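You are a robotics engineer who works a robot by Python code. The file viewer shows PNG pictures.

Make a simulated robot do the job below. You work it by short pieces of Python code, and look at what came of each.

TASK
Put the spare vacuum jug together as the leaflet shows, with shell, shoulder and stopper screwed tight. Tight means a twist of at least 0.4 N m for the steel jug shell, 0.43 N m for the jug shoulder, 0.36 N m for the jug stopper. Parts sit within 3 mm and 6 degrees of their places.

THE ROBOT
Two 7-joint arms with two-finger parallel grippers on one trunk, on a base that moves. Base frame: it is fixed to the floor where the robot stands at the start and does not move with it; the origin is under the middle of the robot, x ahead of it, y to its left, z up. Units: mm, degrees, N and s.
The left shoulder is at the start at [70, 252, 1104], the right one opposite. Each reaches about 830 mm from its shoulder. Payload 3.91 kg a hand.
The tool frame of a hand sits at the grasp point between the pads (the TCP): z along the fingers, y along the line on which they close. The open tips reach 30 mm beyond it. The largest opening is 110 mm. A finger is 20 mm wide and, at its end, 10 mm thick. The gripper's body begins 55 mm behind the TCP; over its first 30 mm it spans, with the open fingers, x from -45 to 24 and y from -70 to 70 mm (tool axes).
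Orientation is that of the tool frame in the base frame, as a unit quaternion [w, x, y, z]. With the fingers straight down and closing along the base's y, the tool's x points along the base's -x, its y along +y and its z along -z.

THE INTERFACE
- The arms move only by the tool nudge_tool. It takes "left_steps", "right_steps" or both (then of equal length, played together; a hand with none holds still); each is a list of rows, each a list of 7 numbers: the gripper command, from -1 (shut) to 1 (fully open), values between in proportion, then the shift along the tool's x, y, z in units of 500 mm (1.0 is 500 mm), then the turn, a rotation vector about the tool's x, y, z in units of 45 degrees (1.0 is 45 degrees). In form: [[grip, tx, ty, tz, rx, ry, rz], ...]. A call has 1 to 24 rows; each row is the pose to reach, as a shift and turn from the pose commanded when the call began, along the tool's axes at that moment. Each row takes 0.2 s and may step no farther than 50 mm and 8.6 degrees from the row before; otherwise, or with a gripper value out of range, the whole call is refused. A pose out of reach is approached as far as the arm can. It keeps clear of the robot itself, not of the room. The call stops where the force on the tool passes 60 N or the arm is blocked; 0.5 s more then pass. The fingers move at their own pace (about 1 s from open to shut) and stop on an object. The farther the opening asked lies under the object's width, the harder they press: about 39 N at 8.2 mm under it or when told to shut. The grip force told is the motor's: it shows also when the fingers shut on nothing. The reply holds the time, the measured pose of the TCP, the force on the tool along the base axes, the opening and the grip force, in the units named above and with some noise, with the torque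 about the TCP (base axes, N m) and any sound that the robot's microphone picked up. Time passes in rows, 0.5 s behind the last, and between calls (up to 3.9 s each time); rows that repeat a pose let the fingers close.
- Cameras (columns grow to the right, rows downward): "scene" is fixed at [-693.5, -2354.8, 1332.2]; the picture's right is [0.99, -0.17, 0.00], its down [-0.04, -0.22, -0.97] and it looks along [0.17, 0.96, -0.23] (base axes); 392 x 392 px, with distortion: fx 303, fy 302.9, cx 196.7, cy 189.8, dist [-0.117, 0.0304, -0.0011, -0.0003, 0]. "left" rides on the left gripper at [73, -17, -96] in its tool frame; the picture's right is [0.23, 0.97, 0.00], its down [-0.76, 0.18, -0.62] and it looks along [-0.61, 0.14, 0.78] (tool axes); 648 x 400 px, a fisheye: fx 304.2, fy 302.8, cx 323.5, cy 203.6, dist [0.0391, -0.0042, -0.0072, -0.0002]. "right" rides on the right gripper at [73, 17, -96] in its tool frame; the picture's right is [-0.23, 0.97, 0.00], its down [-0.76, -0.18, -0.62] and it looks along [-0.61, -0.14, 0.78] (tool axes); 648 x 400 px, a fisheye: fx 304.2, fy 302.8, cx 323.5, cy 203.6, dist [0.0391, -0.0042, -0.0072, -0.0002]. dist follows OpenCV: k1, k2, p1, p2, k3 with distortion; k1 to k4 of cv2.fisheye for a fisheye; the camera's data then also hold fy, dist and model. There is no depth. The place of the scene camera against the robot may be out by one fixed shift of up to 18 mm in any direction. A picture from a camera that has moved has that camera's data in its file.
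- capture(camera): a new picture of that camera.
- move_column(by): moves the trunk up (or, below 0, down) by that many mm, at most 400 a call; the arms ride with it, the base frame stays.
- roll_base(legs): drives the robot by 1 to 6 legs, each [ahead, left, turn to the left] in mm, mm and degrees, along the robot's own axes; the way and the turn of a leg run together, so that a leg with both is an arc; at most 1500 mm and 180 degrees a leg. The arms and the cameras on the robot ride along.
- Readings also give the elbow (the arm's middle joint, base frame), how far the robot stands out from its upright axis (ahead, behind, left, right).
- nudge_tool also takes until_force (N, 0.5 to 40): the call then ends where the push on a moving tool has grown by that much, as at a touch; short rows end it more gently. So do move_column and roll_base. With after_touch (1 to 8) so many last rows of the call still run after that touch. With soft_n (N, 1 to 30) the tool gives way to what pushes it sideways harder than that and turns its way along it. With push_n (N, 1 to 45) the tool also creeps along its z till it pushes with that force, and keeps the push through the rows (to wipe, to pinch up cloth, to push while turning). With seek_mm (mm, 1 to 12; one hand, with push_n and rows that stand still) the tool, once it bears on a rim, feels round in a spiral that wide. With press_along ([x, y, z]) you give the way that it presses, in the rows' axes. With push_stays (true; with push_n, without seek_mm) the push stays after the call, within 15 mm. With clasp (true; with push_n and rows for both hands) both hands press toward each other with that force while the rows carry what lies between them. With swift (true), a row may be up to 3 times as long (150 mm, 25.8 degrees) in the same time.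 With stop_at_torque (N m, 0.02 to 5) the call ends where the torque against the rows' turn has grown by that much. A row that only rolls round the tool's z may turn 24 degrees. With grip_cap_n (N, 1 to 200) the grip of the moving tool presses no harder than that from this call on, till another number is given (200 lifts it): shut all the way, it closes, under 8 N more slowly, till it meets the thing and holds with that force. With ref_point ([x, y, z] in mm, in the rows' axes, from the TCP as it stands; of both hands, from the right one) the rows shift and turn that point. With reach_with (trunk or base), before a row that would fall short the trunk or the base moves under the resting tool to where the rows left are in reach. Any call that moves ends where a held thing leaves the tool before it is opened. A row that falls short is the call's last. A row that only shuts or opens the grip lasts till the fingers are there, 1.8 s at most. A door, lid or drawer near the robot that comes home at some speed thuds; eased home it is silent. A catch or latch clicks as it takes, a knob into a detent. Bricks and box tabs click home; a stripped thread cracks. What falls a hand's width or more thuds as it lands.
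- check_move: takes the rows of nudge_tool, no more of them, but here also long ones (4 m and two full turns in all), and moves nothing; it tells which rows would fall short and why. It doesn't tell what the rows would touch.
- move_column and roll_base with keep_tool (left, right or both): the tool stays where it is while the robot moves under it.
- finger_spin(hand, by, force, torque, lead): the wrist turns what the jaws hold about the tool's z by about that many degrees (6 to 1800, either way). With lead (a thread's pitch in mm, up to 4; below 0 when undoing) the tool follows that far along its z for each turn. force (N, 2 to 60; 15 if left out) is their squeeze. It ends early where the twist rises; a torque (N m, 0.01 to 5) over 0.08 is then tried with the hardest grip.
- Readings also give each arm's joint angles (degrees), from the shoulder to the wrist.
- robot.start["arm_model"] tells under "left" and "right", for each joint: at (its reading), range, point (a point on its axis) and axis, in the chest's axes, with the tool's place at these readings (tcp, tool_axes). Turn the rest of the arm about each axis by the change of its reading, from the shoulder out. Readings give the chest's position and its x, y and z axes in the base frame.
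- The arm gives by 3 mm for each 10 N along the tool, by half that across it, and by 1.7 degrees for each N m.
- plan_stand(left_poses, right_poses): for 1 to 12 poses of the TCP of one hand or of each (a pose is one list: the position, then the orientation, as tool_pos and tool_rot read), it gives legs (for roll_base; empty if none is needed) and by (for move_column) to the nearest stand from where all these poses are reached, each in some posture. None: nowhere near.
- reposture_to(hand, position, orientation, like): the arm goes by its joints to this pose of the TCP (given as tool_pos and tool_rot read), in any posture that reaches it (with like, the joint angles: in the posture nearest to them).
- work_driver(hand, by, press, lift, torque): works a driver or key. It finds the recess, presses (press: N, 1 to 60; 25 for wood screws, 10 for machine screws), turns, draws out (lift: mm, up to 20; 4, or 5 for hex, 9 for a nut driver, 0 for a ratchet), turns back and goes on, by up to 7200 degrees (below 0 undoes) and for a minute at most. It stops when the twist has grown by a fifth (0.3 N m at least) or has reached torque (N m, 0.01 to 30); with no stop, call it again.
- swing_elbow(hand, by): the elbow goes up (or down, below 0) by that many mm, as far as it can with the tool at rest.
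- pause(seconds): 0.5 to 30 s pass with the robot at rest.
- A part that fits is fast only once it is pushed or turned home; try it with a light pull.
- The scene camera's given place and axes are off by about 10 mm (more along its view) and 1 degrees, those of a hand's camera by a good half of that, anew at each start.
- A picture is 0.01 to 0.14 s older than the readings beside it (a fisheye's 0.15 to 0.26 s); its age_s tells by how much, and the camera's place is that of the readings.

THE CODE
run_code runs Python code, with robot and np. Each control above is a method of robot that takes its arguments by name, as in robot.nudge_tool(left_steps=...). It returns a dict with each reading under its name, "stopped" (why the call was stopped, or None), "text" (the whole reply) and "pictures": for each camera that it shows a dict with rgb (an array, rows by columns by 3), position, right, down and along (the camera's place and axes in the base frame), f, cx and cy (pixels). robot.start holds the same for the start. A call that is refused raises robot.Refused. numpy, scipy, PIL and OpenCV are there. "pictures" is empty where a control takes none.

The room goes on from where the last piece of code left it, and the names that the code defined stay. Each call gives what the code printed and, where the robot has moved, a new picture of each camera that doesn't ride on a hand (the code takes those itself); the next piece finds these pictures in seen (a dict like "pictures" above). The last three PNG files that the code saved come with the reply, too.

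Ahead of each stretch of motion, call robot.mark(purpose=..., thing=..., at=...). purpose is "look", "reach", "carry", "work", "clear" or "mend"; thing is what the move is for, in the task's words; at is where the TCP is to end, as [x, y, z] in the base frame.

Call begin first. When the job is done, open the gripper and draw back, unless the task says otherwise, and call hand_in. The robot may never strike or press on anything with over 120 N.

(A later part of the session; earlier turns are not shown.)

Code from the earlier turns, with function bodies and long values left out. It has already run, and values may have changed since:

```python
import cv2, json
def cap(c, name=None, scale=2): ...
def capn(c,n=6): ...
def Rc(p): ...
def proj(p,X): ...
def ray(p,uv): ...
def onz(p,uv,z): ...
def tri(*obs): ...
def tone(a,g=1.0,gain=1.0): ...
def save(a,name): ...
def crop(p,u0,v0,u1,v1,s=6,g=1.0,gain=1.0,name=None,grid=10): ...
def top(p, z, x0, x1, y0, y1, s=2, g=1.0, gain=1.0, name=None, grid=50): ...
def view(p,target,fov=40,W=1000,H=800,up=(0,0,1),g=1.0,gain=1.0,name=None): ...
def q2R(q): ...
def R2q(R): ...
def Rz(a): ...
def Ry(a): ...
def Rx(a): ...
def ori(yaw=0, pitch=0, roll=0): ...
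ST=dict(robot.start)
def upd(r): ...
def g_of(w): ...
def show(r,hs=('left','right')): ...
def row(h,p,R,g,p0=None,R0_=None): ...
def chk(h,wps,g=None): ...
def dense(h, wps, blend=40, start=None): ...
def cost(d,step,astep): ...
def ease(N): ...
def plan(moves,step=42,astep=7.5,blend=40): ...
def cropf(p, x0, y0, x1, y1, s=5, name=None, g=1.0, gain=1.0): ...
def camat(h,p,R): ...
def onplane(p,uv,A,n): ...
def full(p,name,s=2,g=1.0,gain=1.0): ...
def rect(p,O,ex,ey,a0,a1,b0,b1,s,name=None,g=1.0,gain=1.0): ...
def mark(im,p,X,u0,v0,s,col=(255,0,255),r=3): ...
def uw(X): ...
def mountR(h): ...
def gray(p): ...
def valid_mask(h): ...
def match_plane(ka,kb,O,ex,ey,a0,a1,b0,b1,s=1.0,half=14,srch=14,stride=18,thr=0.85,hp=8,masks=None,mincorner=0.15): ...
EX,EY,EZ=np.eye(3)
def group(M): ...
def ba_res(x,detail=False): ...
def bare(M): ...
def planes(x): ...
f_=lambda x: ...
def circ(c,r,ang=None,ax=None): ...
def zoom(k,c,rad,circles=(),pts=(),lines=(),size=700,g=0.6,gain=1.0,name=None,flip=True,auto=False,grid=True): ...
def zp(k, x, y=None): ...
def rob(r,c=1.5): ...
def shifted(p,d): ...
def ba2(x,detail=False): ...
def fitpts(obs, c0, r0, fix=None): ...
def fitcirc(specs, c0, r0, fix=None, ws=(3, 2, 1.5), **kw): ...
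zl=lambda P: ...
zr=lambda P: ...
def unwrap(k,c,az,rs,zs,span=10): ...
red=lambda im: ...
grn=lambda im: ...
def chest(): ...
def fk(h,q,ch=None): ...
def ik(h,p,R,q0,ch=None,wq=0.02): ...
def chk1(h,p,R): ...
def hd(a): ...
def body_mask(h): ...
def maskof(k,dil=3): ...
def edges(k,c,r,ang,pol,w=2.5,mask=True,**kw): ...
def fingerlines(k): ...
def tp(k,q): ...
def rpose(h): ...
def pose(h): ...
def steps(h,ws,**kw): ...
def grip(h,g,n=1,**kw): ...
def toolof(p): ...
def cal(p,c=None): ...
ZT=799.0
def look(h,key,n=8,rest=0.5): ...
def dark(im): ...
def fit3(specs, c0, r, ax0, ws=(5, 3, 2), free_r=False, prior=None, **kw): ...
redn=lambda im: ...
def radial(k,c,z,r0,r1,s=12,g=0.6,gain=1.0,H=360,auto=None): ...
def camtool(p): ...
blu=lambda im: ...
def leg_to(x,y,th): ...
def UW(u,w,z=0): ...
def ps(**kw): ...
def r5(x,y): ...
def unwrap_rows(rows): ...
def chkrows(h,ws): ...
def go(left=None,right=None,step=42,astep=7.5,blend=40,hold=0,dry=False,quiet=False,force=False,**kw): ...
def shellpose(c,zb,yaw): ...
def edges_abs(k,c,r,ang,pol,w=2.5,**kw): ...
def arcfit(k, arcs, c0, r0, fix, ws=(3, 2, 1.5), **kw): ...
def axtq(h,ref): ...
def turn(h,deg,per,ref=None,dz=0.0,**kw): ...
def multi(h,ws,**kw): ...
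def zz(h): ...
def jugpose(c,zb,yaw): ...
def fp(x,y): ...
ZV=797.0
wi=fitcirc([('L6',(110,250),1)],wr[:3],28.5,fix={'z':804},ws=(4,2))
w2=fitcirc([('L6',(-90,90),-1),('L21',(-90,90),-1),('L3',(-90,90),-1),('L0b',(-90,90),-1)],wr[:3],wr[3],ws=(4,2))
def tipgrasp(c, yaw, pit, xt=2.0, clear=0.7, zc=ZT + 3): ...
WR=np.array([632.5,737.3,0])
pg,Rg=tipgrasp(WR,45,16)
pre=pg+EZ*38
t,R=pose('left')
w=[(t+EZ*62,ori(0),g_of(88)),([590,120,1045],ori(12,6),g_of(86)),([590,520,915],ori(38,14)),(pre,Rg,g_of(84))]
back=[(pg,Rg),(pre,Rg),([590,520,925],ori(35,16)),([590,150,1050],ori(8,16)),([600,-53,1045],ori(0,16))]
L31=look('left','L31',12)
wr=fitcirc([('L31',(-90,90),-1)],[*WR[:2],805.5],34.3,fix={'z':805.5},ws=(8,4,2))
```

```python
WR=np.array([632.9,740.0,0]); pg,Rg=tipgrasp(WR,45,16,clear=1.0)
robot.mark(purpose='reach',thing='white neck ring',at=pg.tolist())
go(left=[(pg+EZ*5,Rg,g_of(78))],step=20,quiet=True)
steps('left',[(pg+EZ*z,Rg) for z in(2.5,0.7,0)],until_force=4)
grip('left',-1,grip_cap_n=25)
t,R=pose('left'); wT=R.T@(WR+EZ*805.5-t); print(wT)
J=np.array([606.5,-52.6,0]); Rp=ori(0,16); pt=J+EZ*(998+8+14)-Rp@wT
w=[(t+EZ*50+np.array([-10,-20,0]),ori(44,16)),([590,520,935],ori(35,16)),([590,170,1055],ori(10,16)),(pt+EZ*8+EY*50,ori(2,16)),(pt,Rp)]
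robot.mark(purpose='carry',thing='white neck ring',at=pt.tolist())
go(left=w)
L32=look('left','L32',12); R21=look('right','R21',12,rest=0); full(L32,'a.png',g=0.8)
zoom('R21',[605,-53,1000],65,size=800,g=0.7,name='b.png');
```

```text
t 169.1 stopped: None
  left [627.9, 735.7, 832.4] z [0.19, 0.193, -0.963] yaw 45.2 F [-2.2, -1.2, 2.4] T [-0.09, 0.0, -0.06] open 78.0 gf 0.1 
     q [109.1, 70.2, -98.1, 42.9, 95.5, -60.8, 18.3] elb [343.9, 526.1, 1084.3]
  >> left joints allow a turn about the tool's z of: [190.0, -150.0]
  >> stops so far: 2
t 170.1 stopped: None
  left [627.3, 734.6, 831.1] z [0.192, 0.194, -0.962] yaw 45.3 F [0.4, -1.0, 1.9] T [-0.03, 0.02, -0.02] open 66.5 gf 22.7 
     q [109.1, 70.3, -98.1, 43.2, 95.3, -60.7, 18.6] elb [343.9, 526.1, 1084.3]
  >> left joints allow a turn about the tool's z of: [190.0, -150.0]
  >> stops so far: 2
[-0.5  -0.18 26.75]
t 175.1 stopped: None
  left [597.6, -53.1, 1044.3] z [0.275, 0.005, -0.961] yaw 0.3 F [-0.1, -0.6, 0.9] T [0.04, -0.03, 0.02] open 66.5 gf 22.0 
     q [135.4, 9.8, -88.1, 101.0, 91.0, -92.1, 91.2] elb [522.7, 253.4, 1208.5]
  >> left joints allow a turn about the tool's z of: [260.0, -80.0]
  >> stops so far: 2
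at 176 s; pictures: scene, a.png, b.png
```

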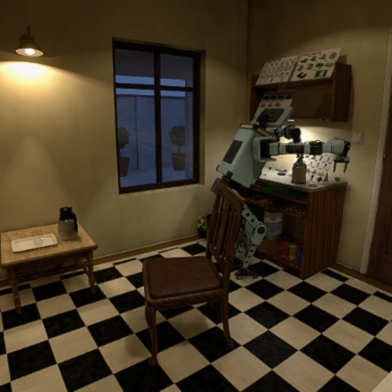

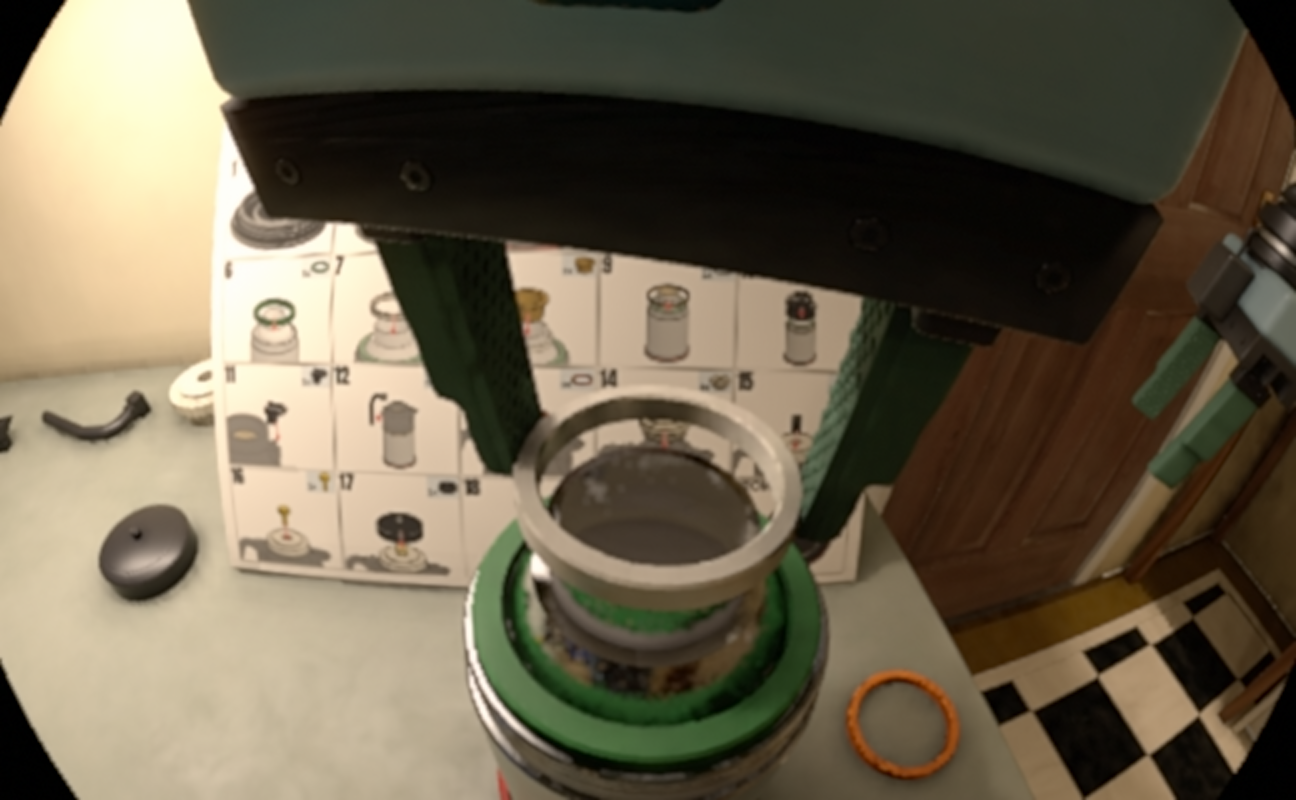

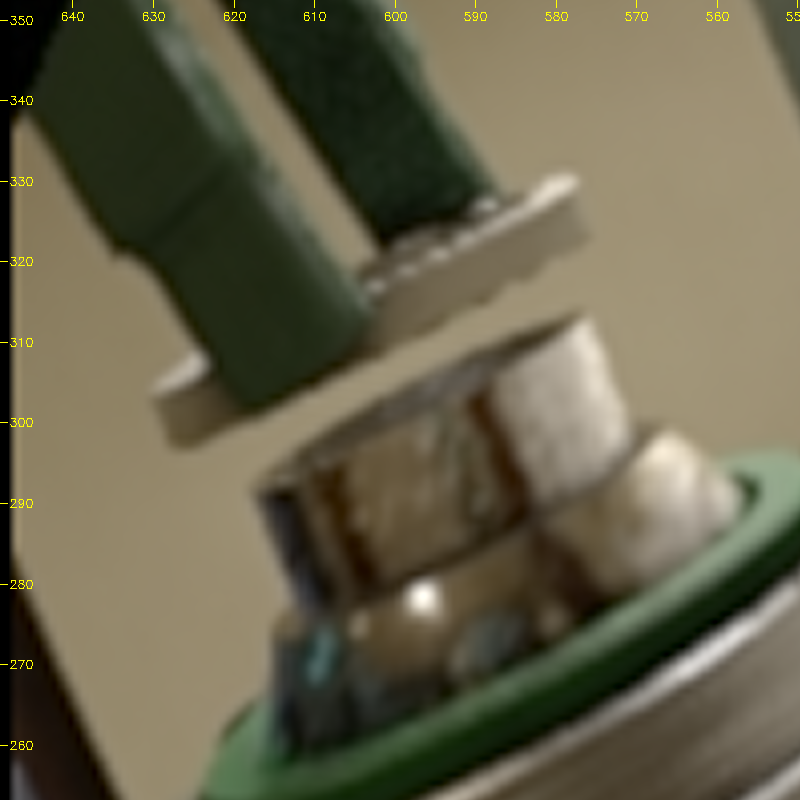

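```python
t,R=toolof(L32)
zoom('L32',t+R@np.array([0,0,40]),62,size=1000)
gr=arcfit('L32',[(150,390,1)],[606.5,-52.6,962],52.4,{'z':962,'r':52.4},chan=grn,ws=(5,3,2))
gi=arcfit('L32',[(170,370,1)],[*gr[:2],964],42.3,{'z':964},ws=(4,3,2))
wo=arcfit('L32',[(20,160,1)],t+R@wT,34,{'z':(t+R@wT)[2]},ws=(5,3,2)); print(R.T@(wo[:3]-t))
wi=arcfit('L32',[(200,340,1)],t+R@wT,28.6,{'z':(t+R@wT)[2]},ws=(5,3,2)); print(R.T@(wi[:3]-t))
lt=arcfit('L32',[(25,155,1)],[*gr[:2],998],27.6,{'z':998,'r':27.6},ws=(4,3,2))
zoom('L32',t+R@np.array([0,0,40]),62,size=1000,g=0.8,circles=[(g[:3],g[3]) for g in(gr,gi,wo,wi,lt)],name='a.png');
zoom('R21',[605,-53,1000],65,size=800,g=0.7,name='b.png',circles=[(g[:3],g[3]) for g in(gr,gi,wo,wi,lt)]);
```

```text
arc [606.92 -52.1  962.    52.4 ] res 0.36 98
arc [608.06 -52.65 964.    44.01] res 0.16 100
arc [ 626.93  -59.91 1018.72   16.43] res 0.79 27
[-21.18  -6.57  32.65]
arc [ 604.47  -52.6  1018.72   28.85] res 0.05 60
[ 0.45  0.65 26.48]
arc [608.82 -51.79 998.    27.6 ] res 0.12 49
at 176 s; pictures: a.png, b.png
```

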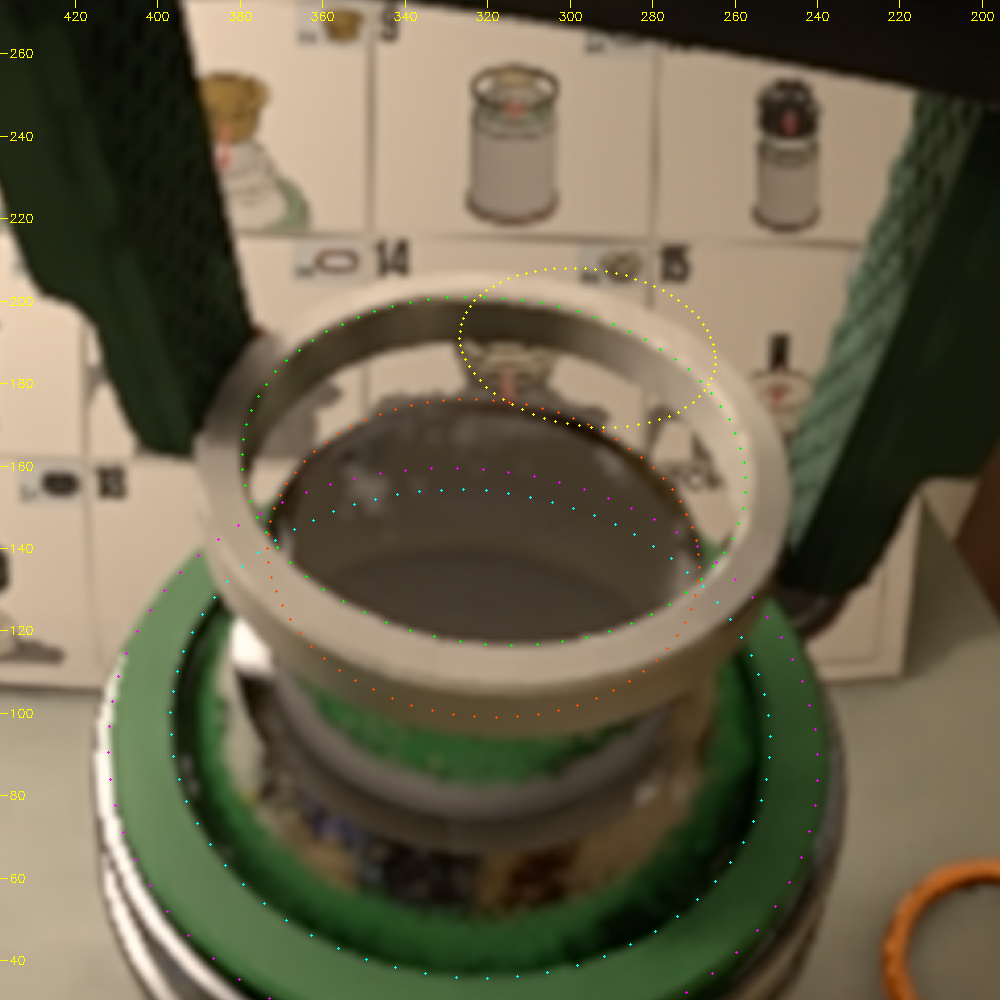

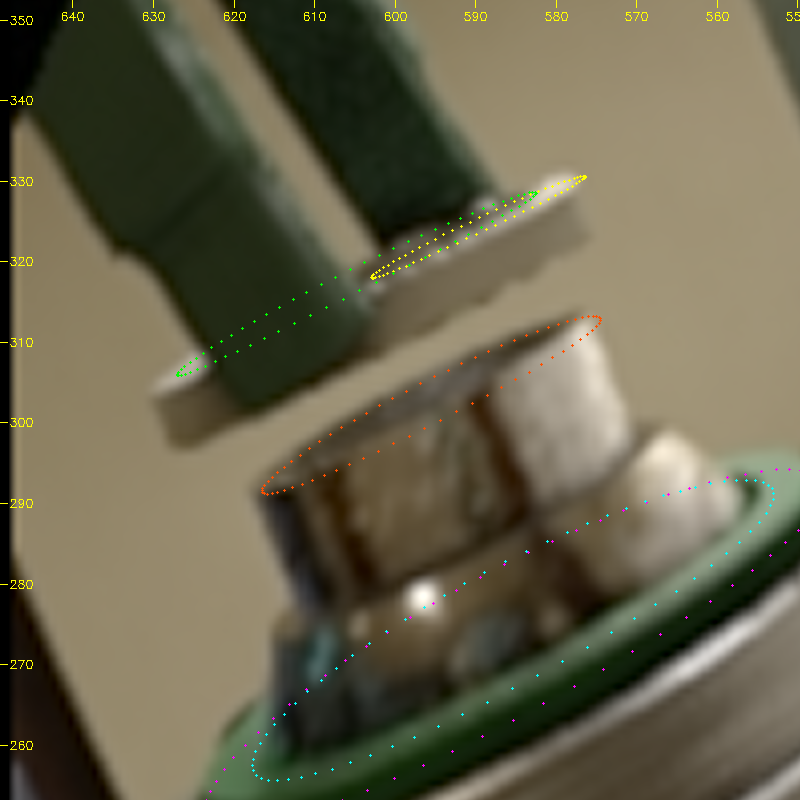

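```python
p0,_=pose('left'); R=ori(0,16)
robot.mark(purpose='carry',thing='white neck ring',at=(p0-EZ*32).tolist())
steps('left',[(p0+np.array([2.0,0.3,-3]),R),(p0+np.array([2.7,0.4,-6.5]),R),(p0+np.array([2.7,0.4,-8.5]),R)])
L33=look('left','L33',12); R22=look('right','R22',12,rest=0); t,R=toolof(L33)
wT=np.array([0.45,0.65,26.5])
wi=arcfit('L33',[(200,340,1)],t+R@wT,28.8,{'z':(t+R@wT)[2],'r':28.85},ws=(3,2))
gr=arcfit('L33',[(150,390,1)],[606.5,-52.6,962],52.4,{'z':962,'r':52.4},chan=grn,ws=(5,3,2))
up=view(cal('R22'),[606,-53,1000],fov=17,W=900,H=600,g=0.7)
a=up['rgb']; cv2.line(a,(450,0),(450,599),(0,255,255),1)
save(a,'b.png'); print('mm per px',np.linalg.norm(up['position']-[606,-53,1000])/up['f'],up['right'])
zoom('L33',t+R@np.array([0,0,34]),50,size=900,g=0.7,circles=[(wi[:3],wi[3]),((*wi[:2],999),27.6),((*wi[:2],978),33)],name='a.png');
```

```text
t 176.4 stopped: None
  left [599.4, -52.1, 1035.6] z [0.275, -0.005, -0.961] yaw 0.2 F [0.4, -0.6, -0.2] T [0.02, 0.01, -0.02] open 66.5 gf 22.4 
     q [134.5, 10.3, -88.4, 101.5, 90.1, -91.2, 91.2] elb [528.2, 257.9, 1203.6]
  >> left joints allow a turn about the tool's z of: [260.0, -80.0]
  >> stops so far: 2
arc [ 606.28  -51.36 1010.1    28.85] res 0.05 56
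arc [606.35 -52.68 962.    52.4 ] res 0.38 100
mm per px 0.13208981377385998 [ 0.94  0.33 -0.  ]
at 177 s; pictures: scene, b.png, a.png
```

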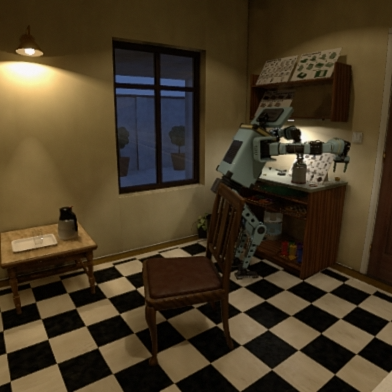

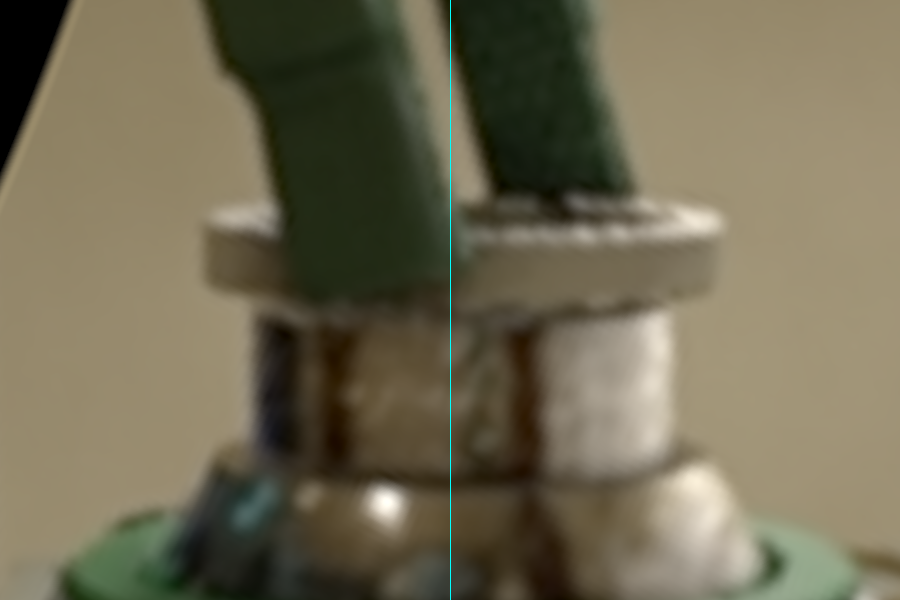

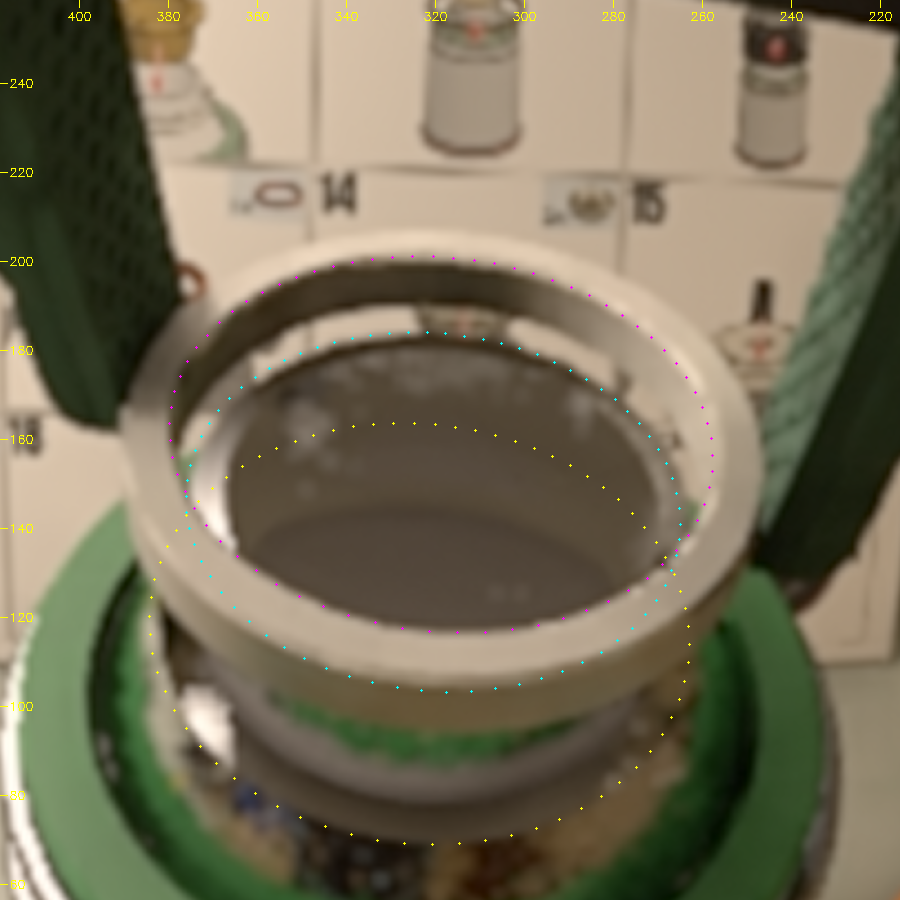

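```python
p0,_=pose('left'); R=ori(0,16); d=np.array([0.15,-0.5,0])
steps('left',[(p0+d-EZ*z,R) for z in(2,4,6,9,13,17,20,22,24,26,28,30)],until_force=6)
R23=look('right','R23',12); print(zz('left'),camtool(L33)[0],ST['left_ft_force'])
view(cal('R23'),[606,-53,985],fov=20,W=900,H=600,g=0.7,name='b.png');
```

```text
t 179.8 stopped: stopped in row 12 (left hand): the force on the tool changed by as much as was asked; the commanded pose now lies on the row's line, as far along as the tool got
  left [601.7, -52.9, 1013.7] z [0.275, 0.0, -0.961] yaw 0.1 F [0.5, 0.2, 1.0] T [-0.03, -0.06, -0.02] open 66.5 gf 22.2 
     q [132.4, 10.0, -90.0, 102.3, 87.6, -90.2, 92.2] elb [531.7, 255.4, 1190.0]
  >> left joints allow a turn about the tool's z of: [260.0, -80.0]
  >> stops so far: 2
  >> stopped in row 12 (left hand): the force on the tool changed by as much as was asked; the commanded pose now lies on the row's line, as far along as the tool got
[ 602.77  -51.49 1012.74] [ 602.21  -50.41 1035.14] [-0.6, -1.1, 0.7]
at 180 s; pictures: scene, b.png
```

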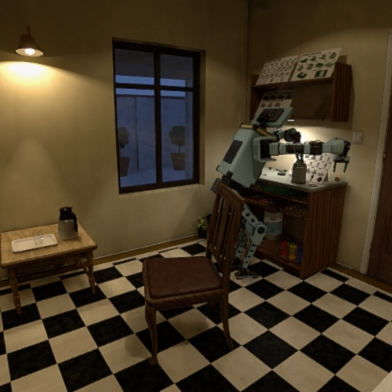

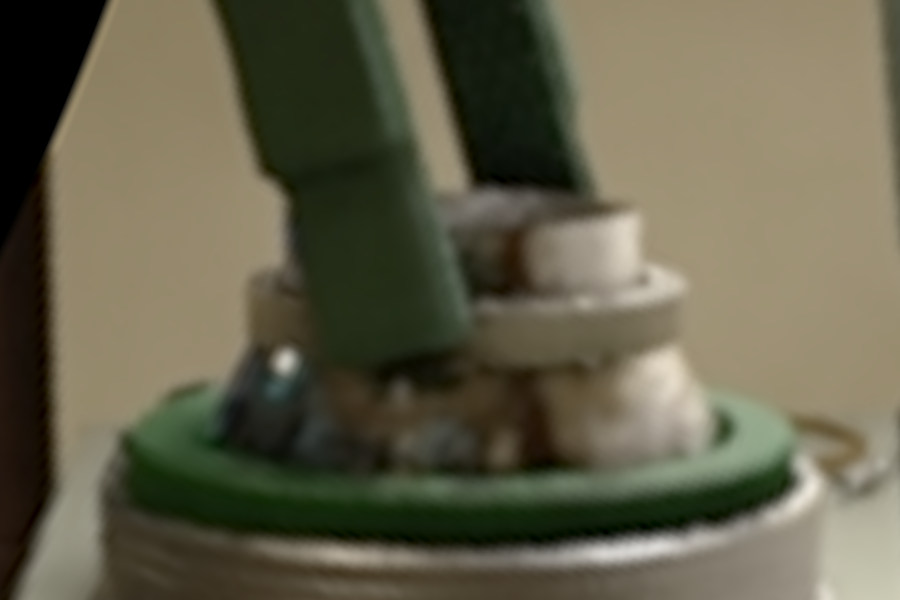

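```python
gold=lambda im:-(im[...,0]-im[...,2])/(im.sum(2)+30)*300
g1=fitcirc([('L10',(-180,180),1)],[472,738,801],61.5,fix={'z':801},ws=(6,4,2),chan=gold)
g2=fitcirc([('L10',(-180,180),-1)],g1[:3],56,fix={'z':801},ws=(4,2),chan=gold)
g3=fitcirc([('L31',(-60,100),1)],g1[:3],g1[3],fix={'z':801,'r':g1[3]},ws=(6,4,2),chan=gold)
save(radial('L10',g1[:2],801,45,70,s=22,g=0.7),'a.png')
zoom('L31',[500,770,801],40,size=800,g=0.7,name='b.png');
```

```text
circle [471.48 741.37 801.    63.53] res 0.29 n [112]
circle [469.79 741.28 801.    56.62] res 0.35 n [106]
circle [466.2  745.41 801.    63.53] res 0.02 n [13]
at 180 s; pictures: a.png, b.png
```

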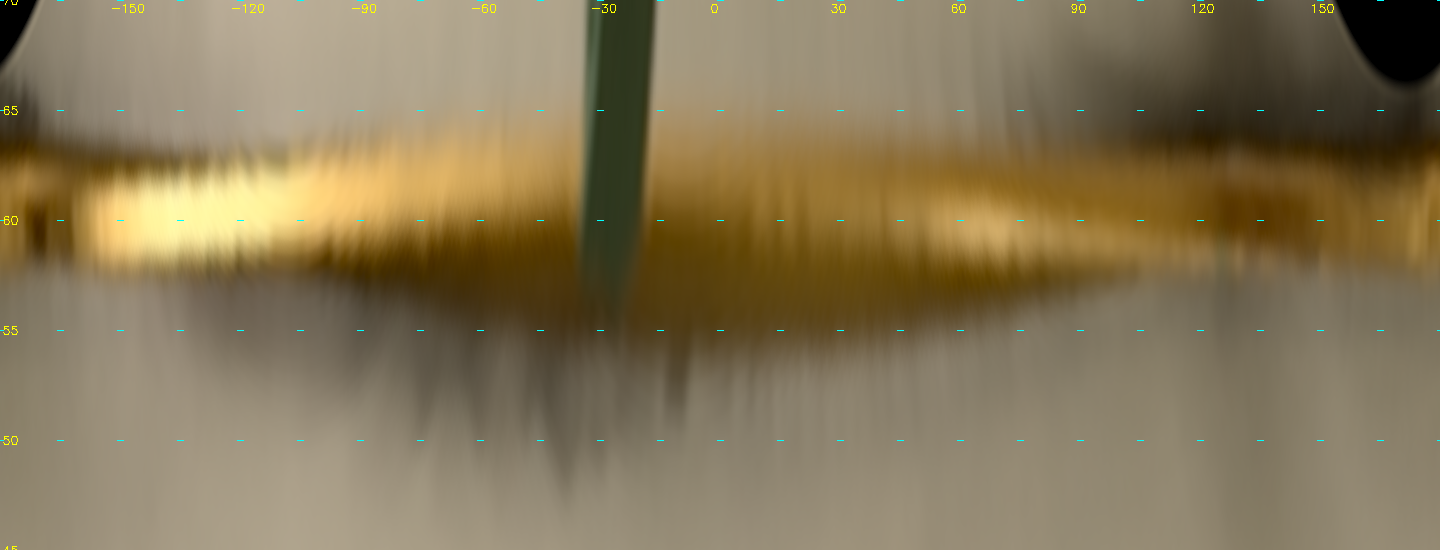

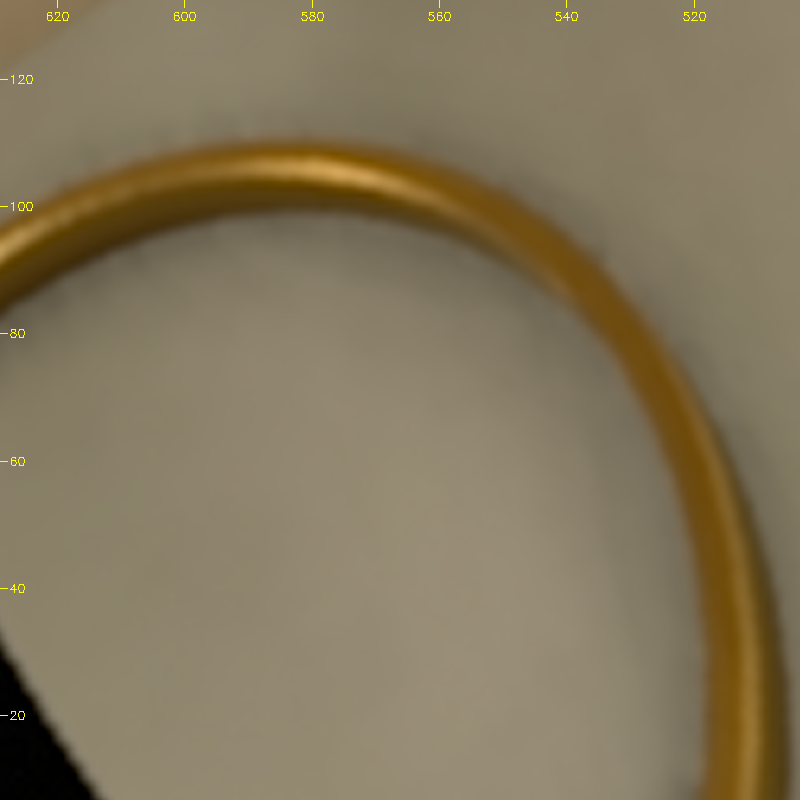

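```python
import inspect
pl=look('left','L34',rest=0); pr=look('right','R24',rest=0); s=look('scene','S4',rest=0)
full(cal('L34'),'a.png'); full(cal('R24'),'b.png'); save(cv2.resize(s['rgb'].astype(np.float32),None,fx=2.5,fy=2.5,interpolation=cv2.INTER_CUBIC),'c.png')
```

```text
at 180 s; pictures: a.png, b.png, c.png
```

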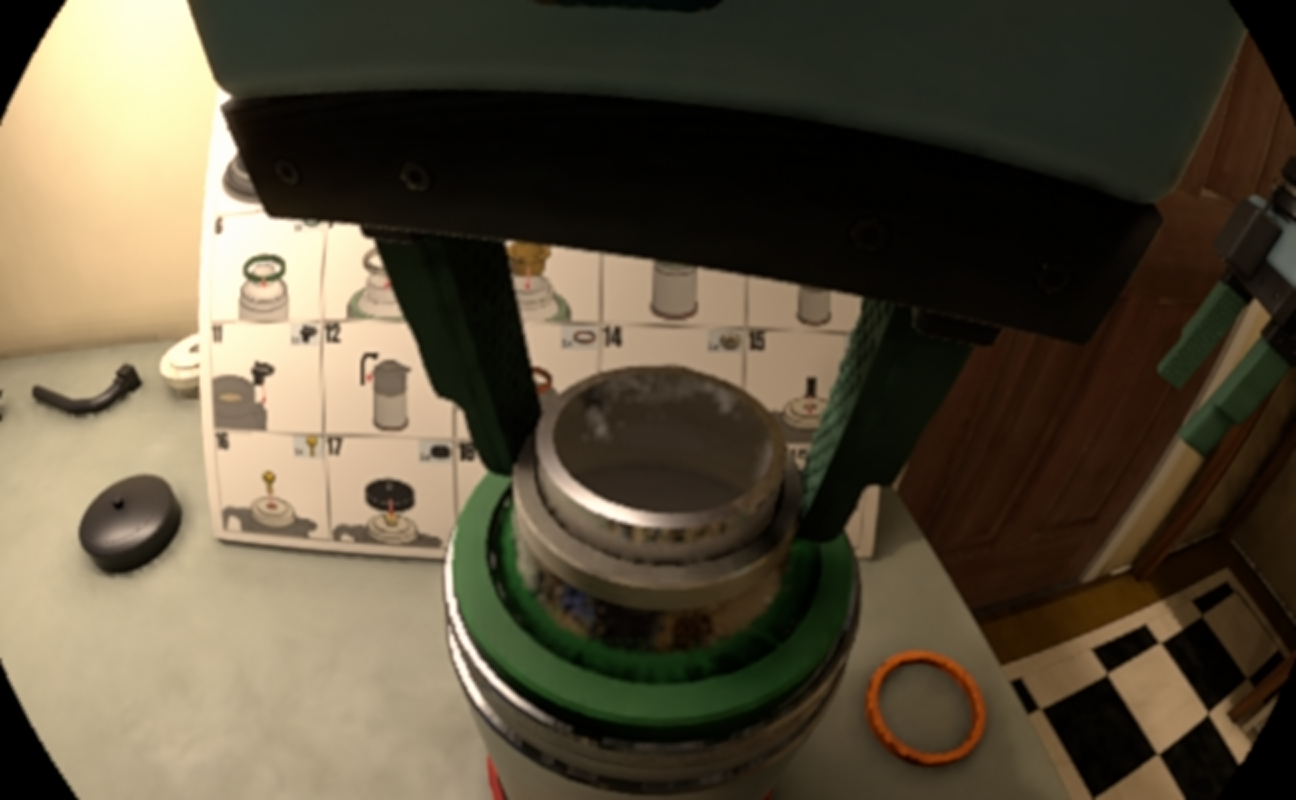

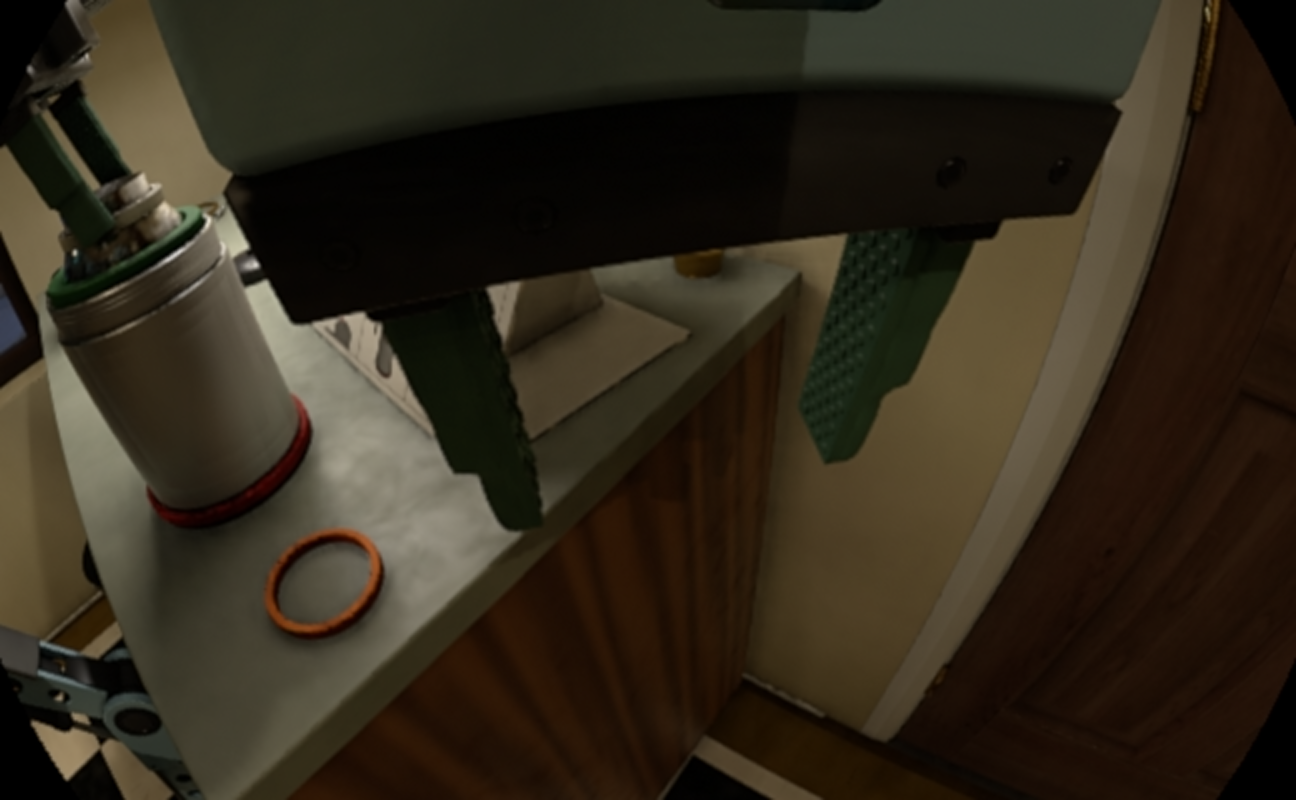

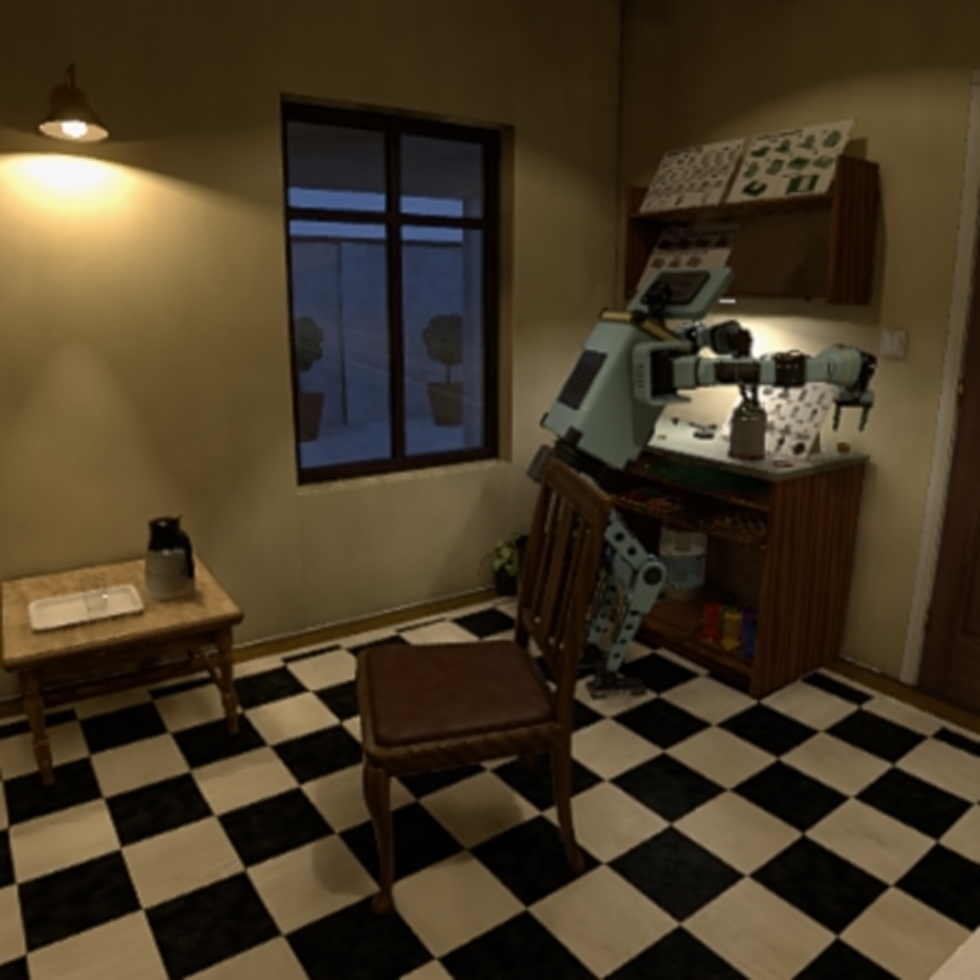

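```python
for k in ['R0','R2','R3','R4','R5','L0b','L1','L2','L3']:
    p=cal(k); print(k,p['position'].round(),p['along'].round(2))
full(cal('R2'),'a.png'); full(cal('R3'),'b.png'); full(cal('R0'),'c.png')
```

```text
R0 [ 286.   88. 1143.] [ 0.6  -0.14 -0.78]
R2 [ 589.   -8. 1134.] [ 0.75  0.1  -0.66]
R3 [ 535. -113. 1175.] [ 0.61  0.08 -0.79]
R4 [ 617. -169. 1093.] [ 0.14  0.6  -0.79]
R5 [ 616. -171. 1094.] [ 0.14  0.6  -0.79]
L0b [ 288.  462. 1146.] [ 0.61  0.15 -0.78]
L1 [241. 615. 968.] [ 0.52  0.34 -0.78]
L2 [242. 611. 926.] [ 0.52  0.34 -0.78]
L3 [491. 494. 972.] [ 0.49  0.44 -0.76]
at 180 s; pictures: a.png, b.png, c.png
```

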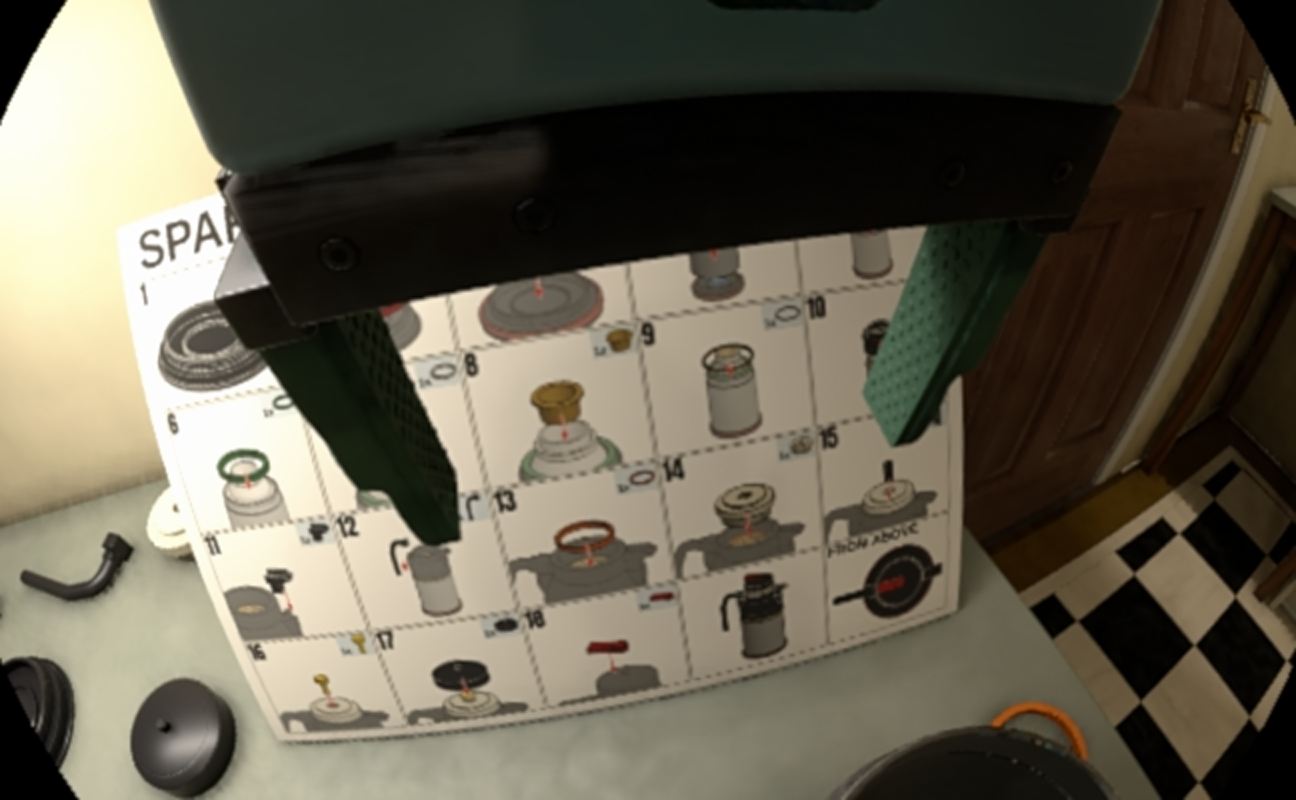

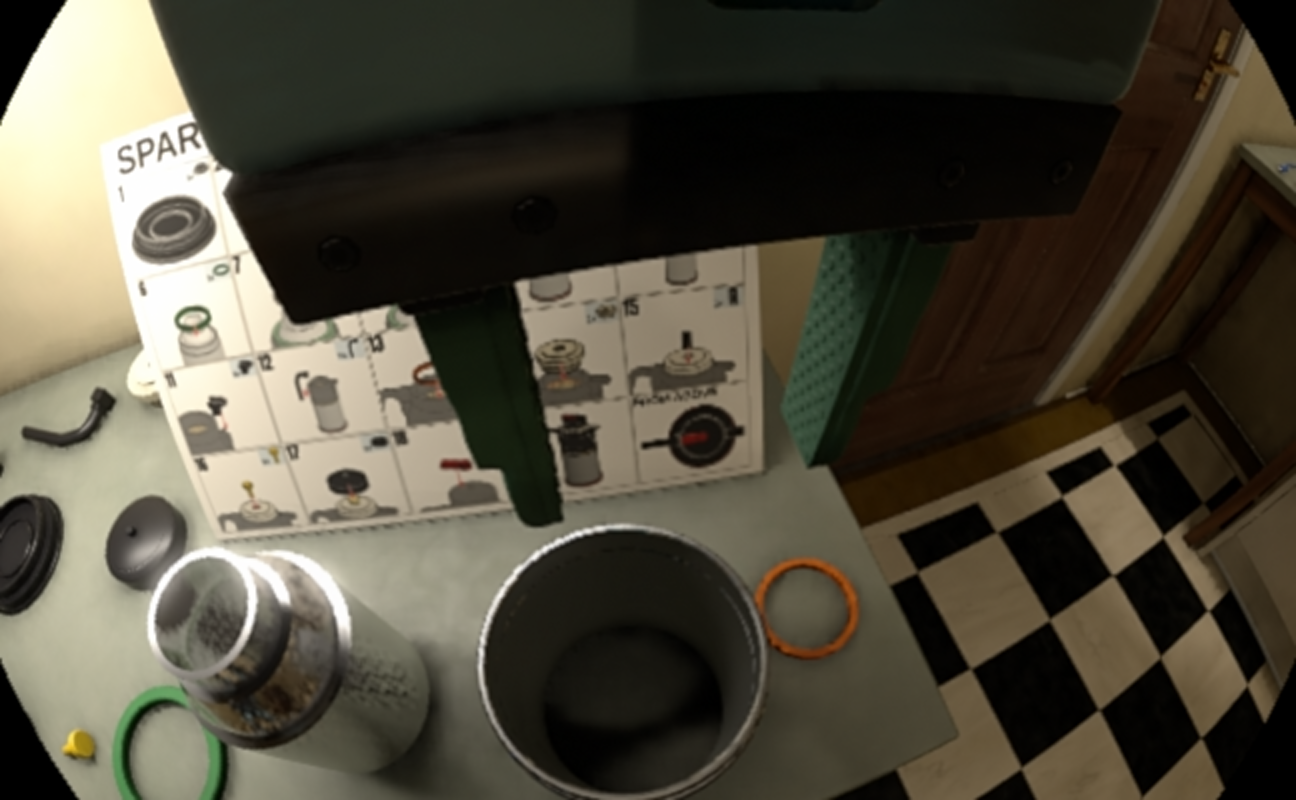

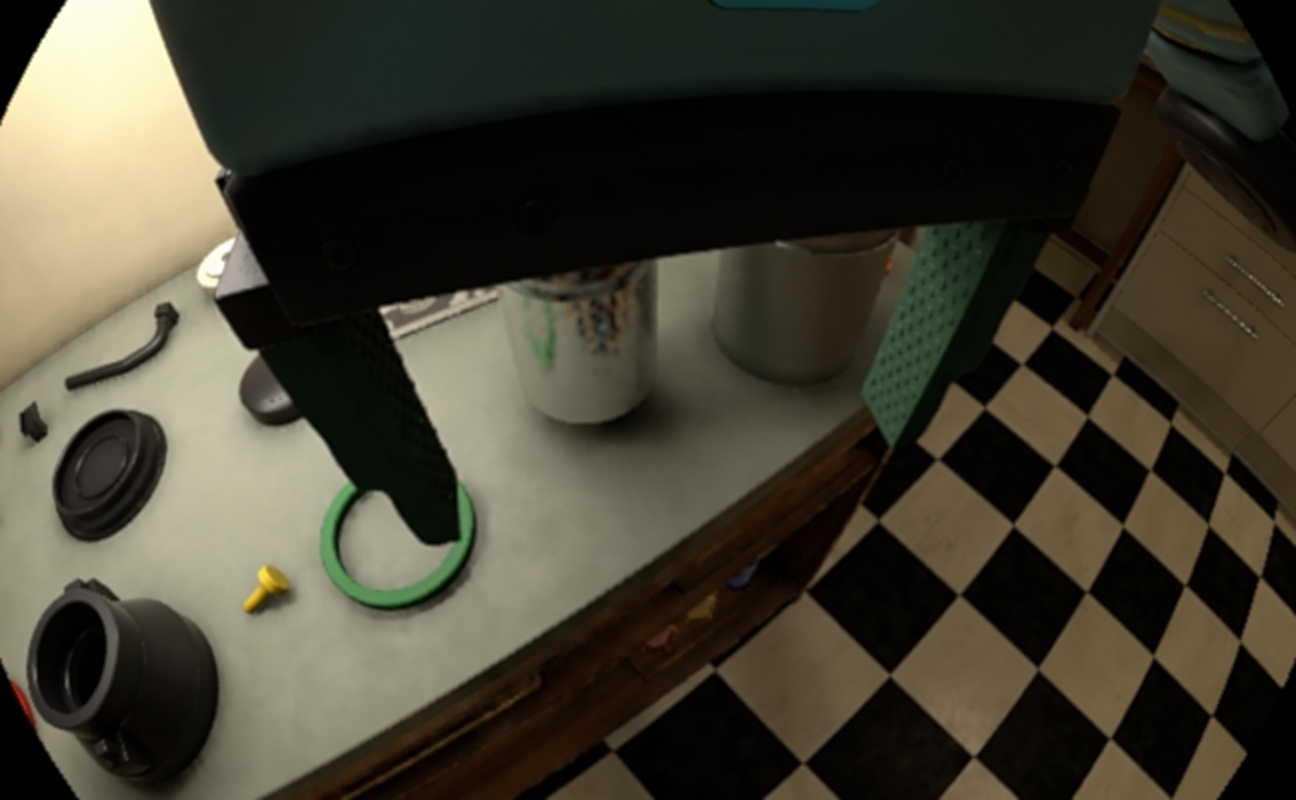

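```python
p=cal('R2')
a=cropf(p,220,140,460,260,s=6,name='a.png')
a=cropf(p,100,240,490,380,s=4,name='b.png')
ims=[]
for k in ['R15','R24','R11','R7']:
    q=cal(k); uv=proj(q,np.array([1016,-24,810.])); print(k,q['position'].round(),uv)
    ims.append(view(q,[1016,-24,810],fov=30,W=600,H=450,g=0.7)['rgb'])
save(np.vstack([np.hstack(ims[:2]),np.hstack(ims[2:])]),'c.png')
```

```text
R15 [ 739. -427. 1041.] [298.14 272.37]
R24 [ 738. -426. 1042.] [297.16 272.05]
R11 [ 527.  -56. 1266.] [311.92 248.71]
R7 [ 484.   64. 1122.] [248.19 312.07]
at 180 s; pictures: a.png, b.png, c.png
```

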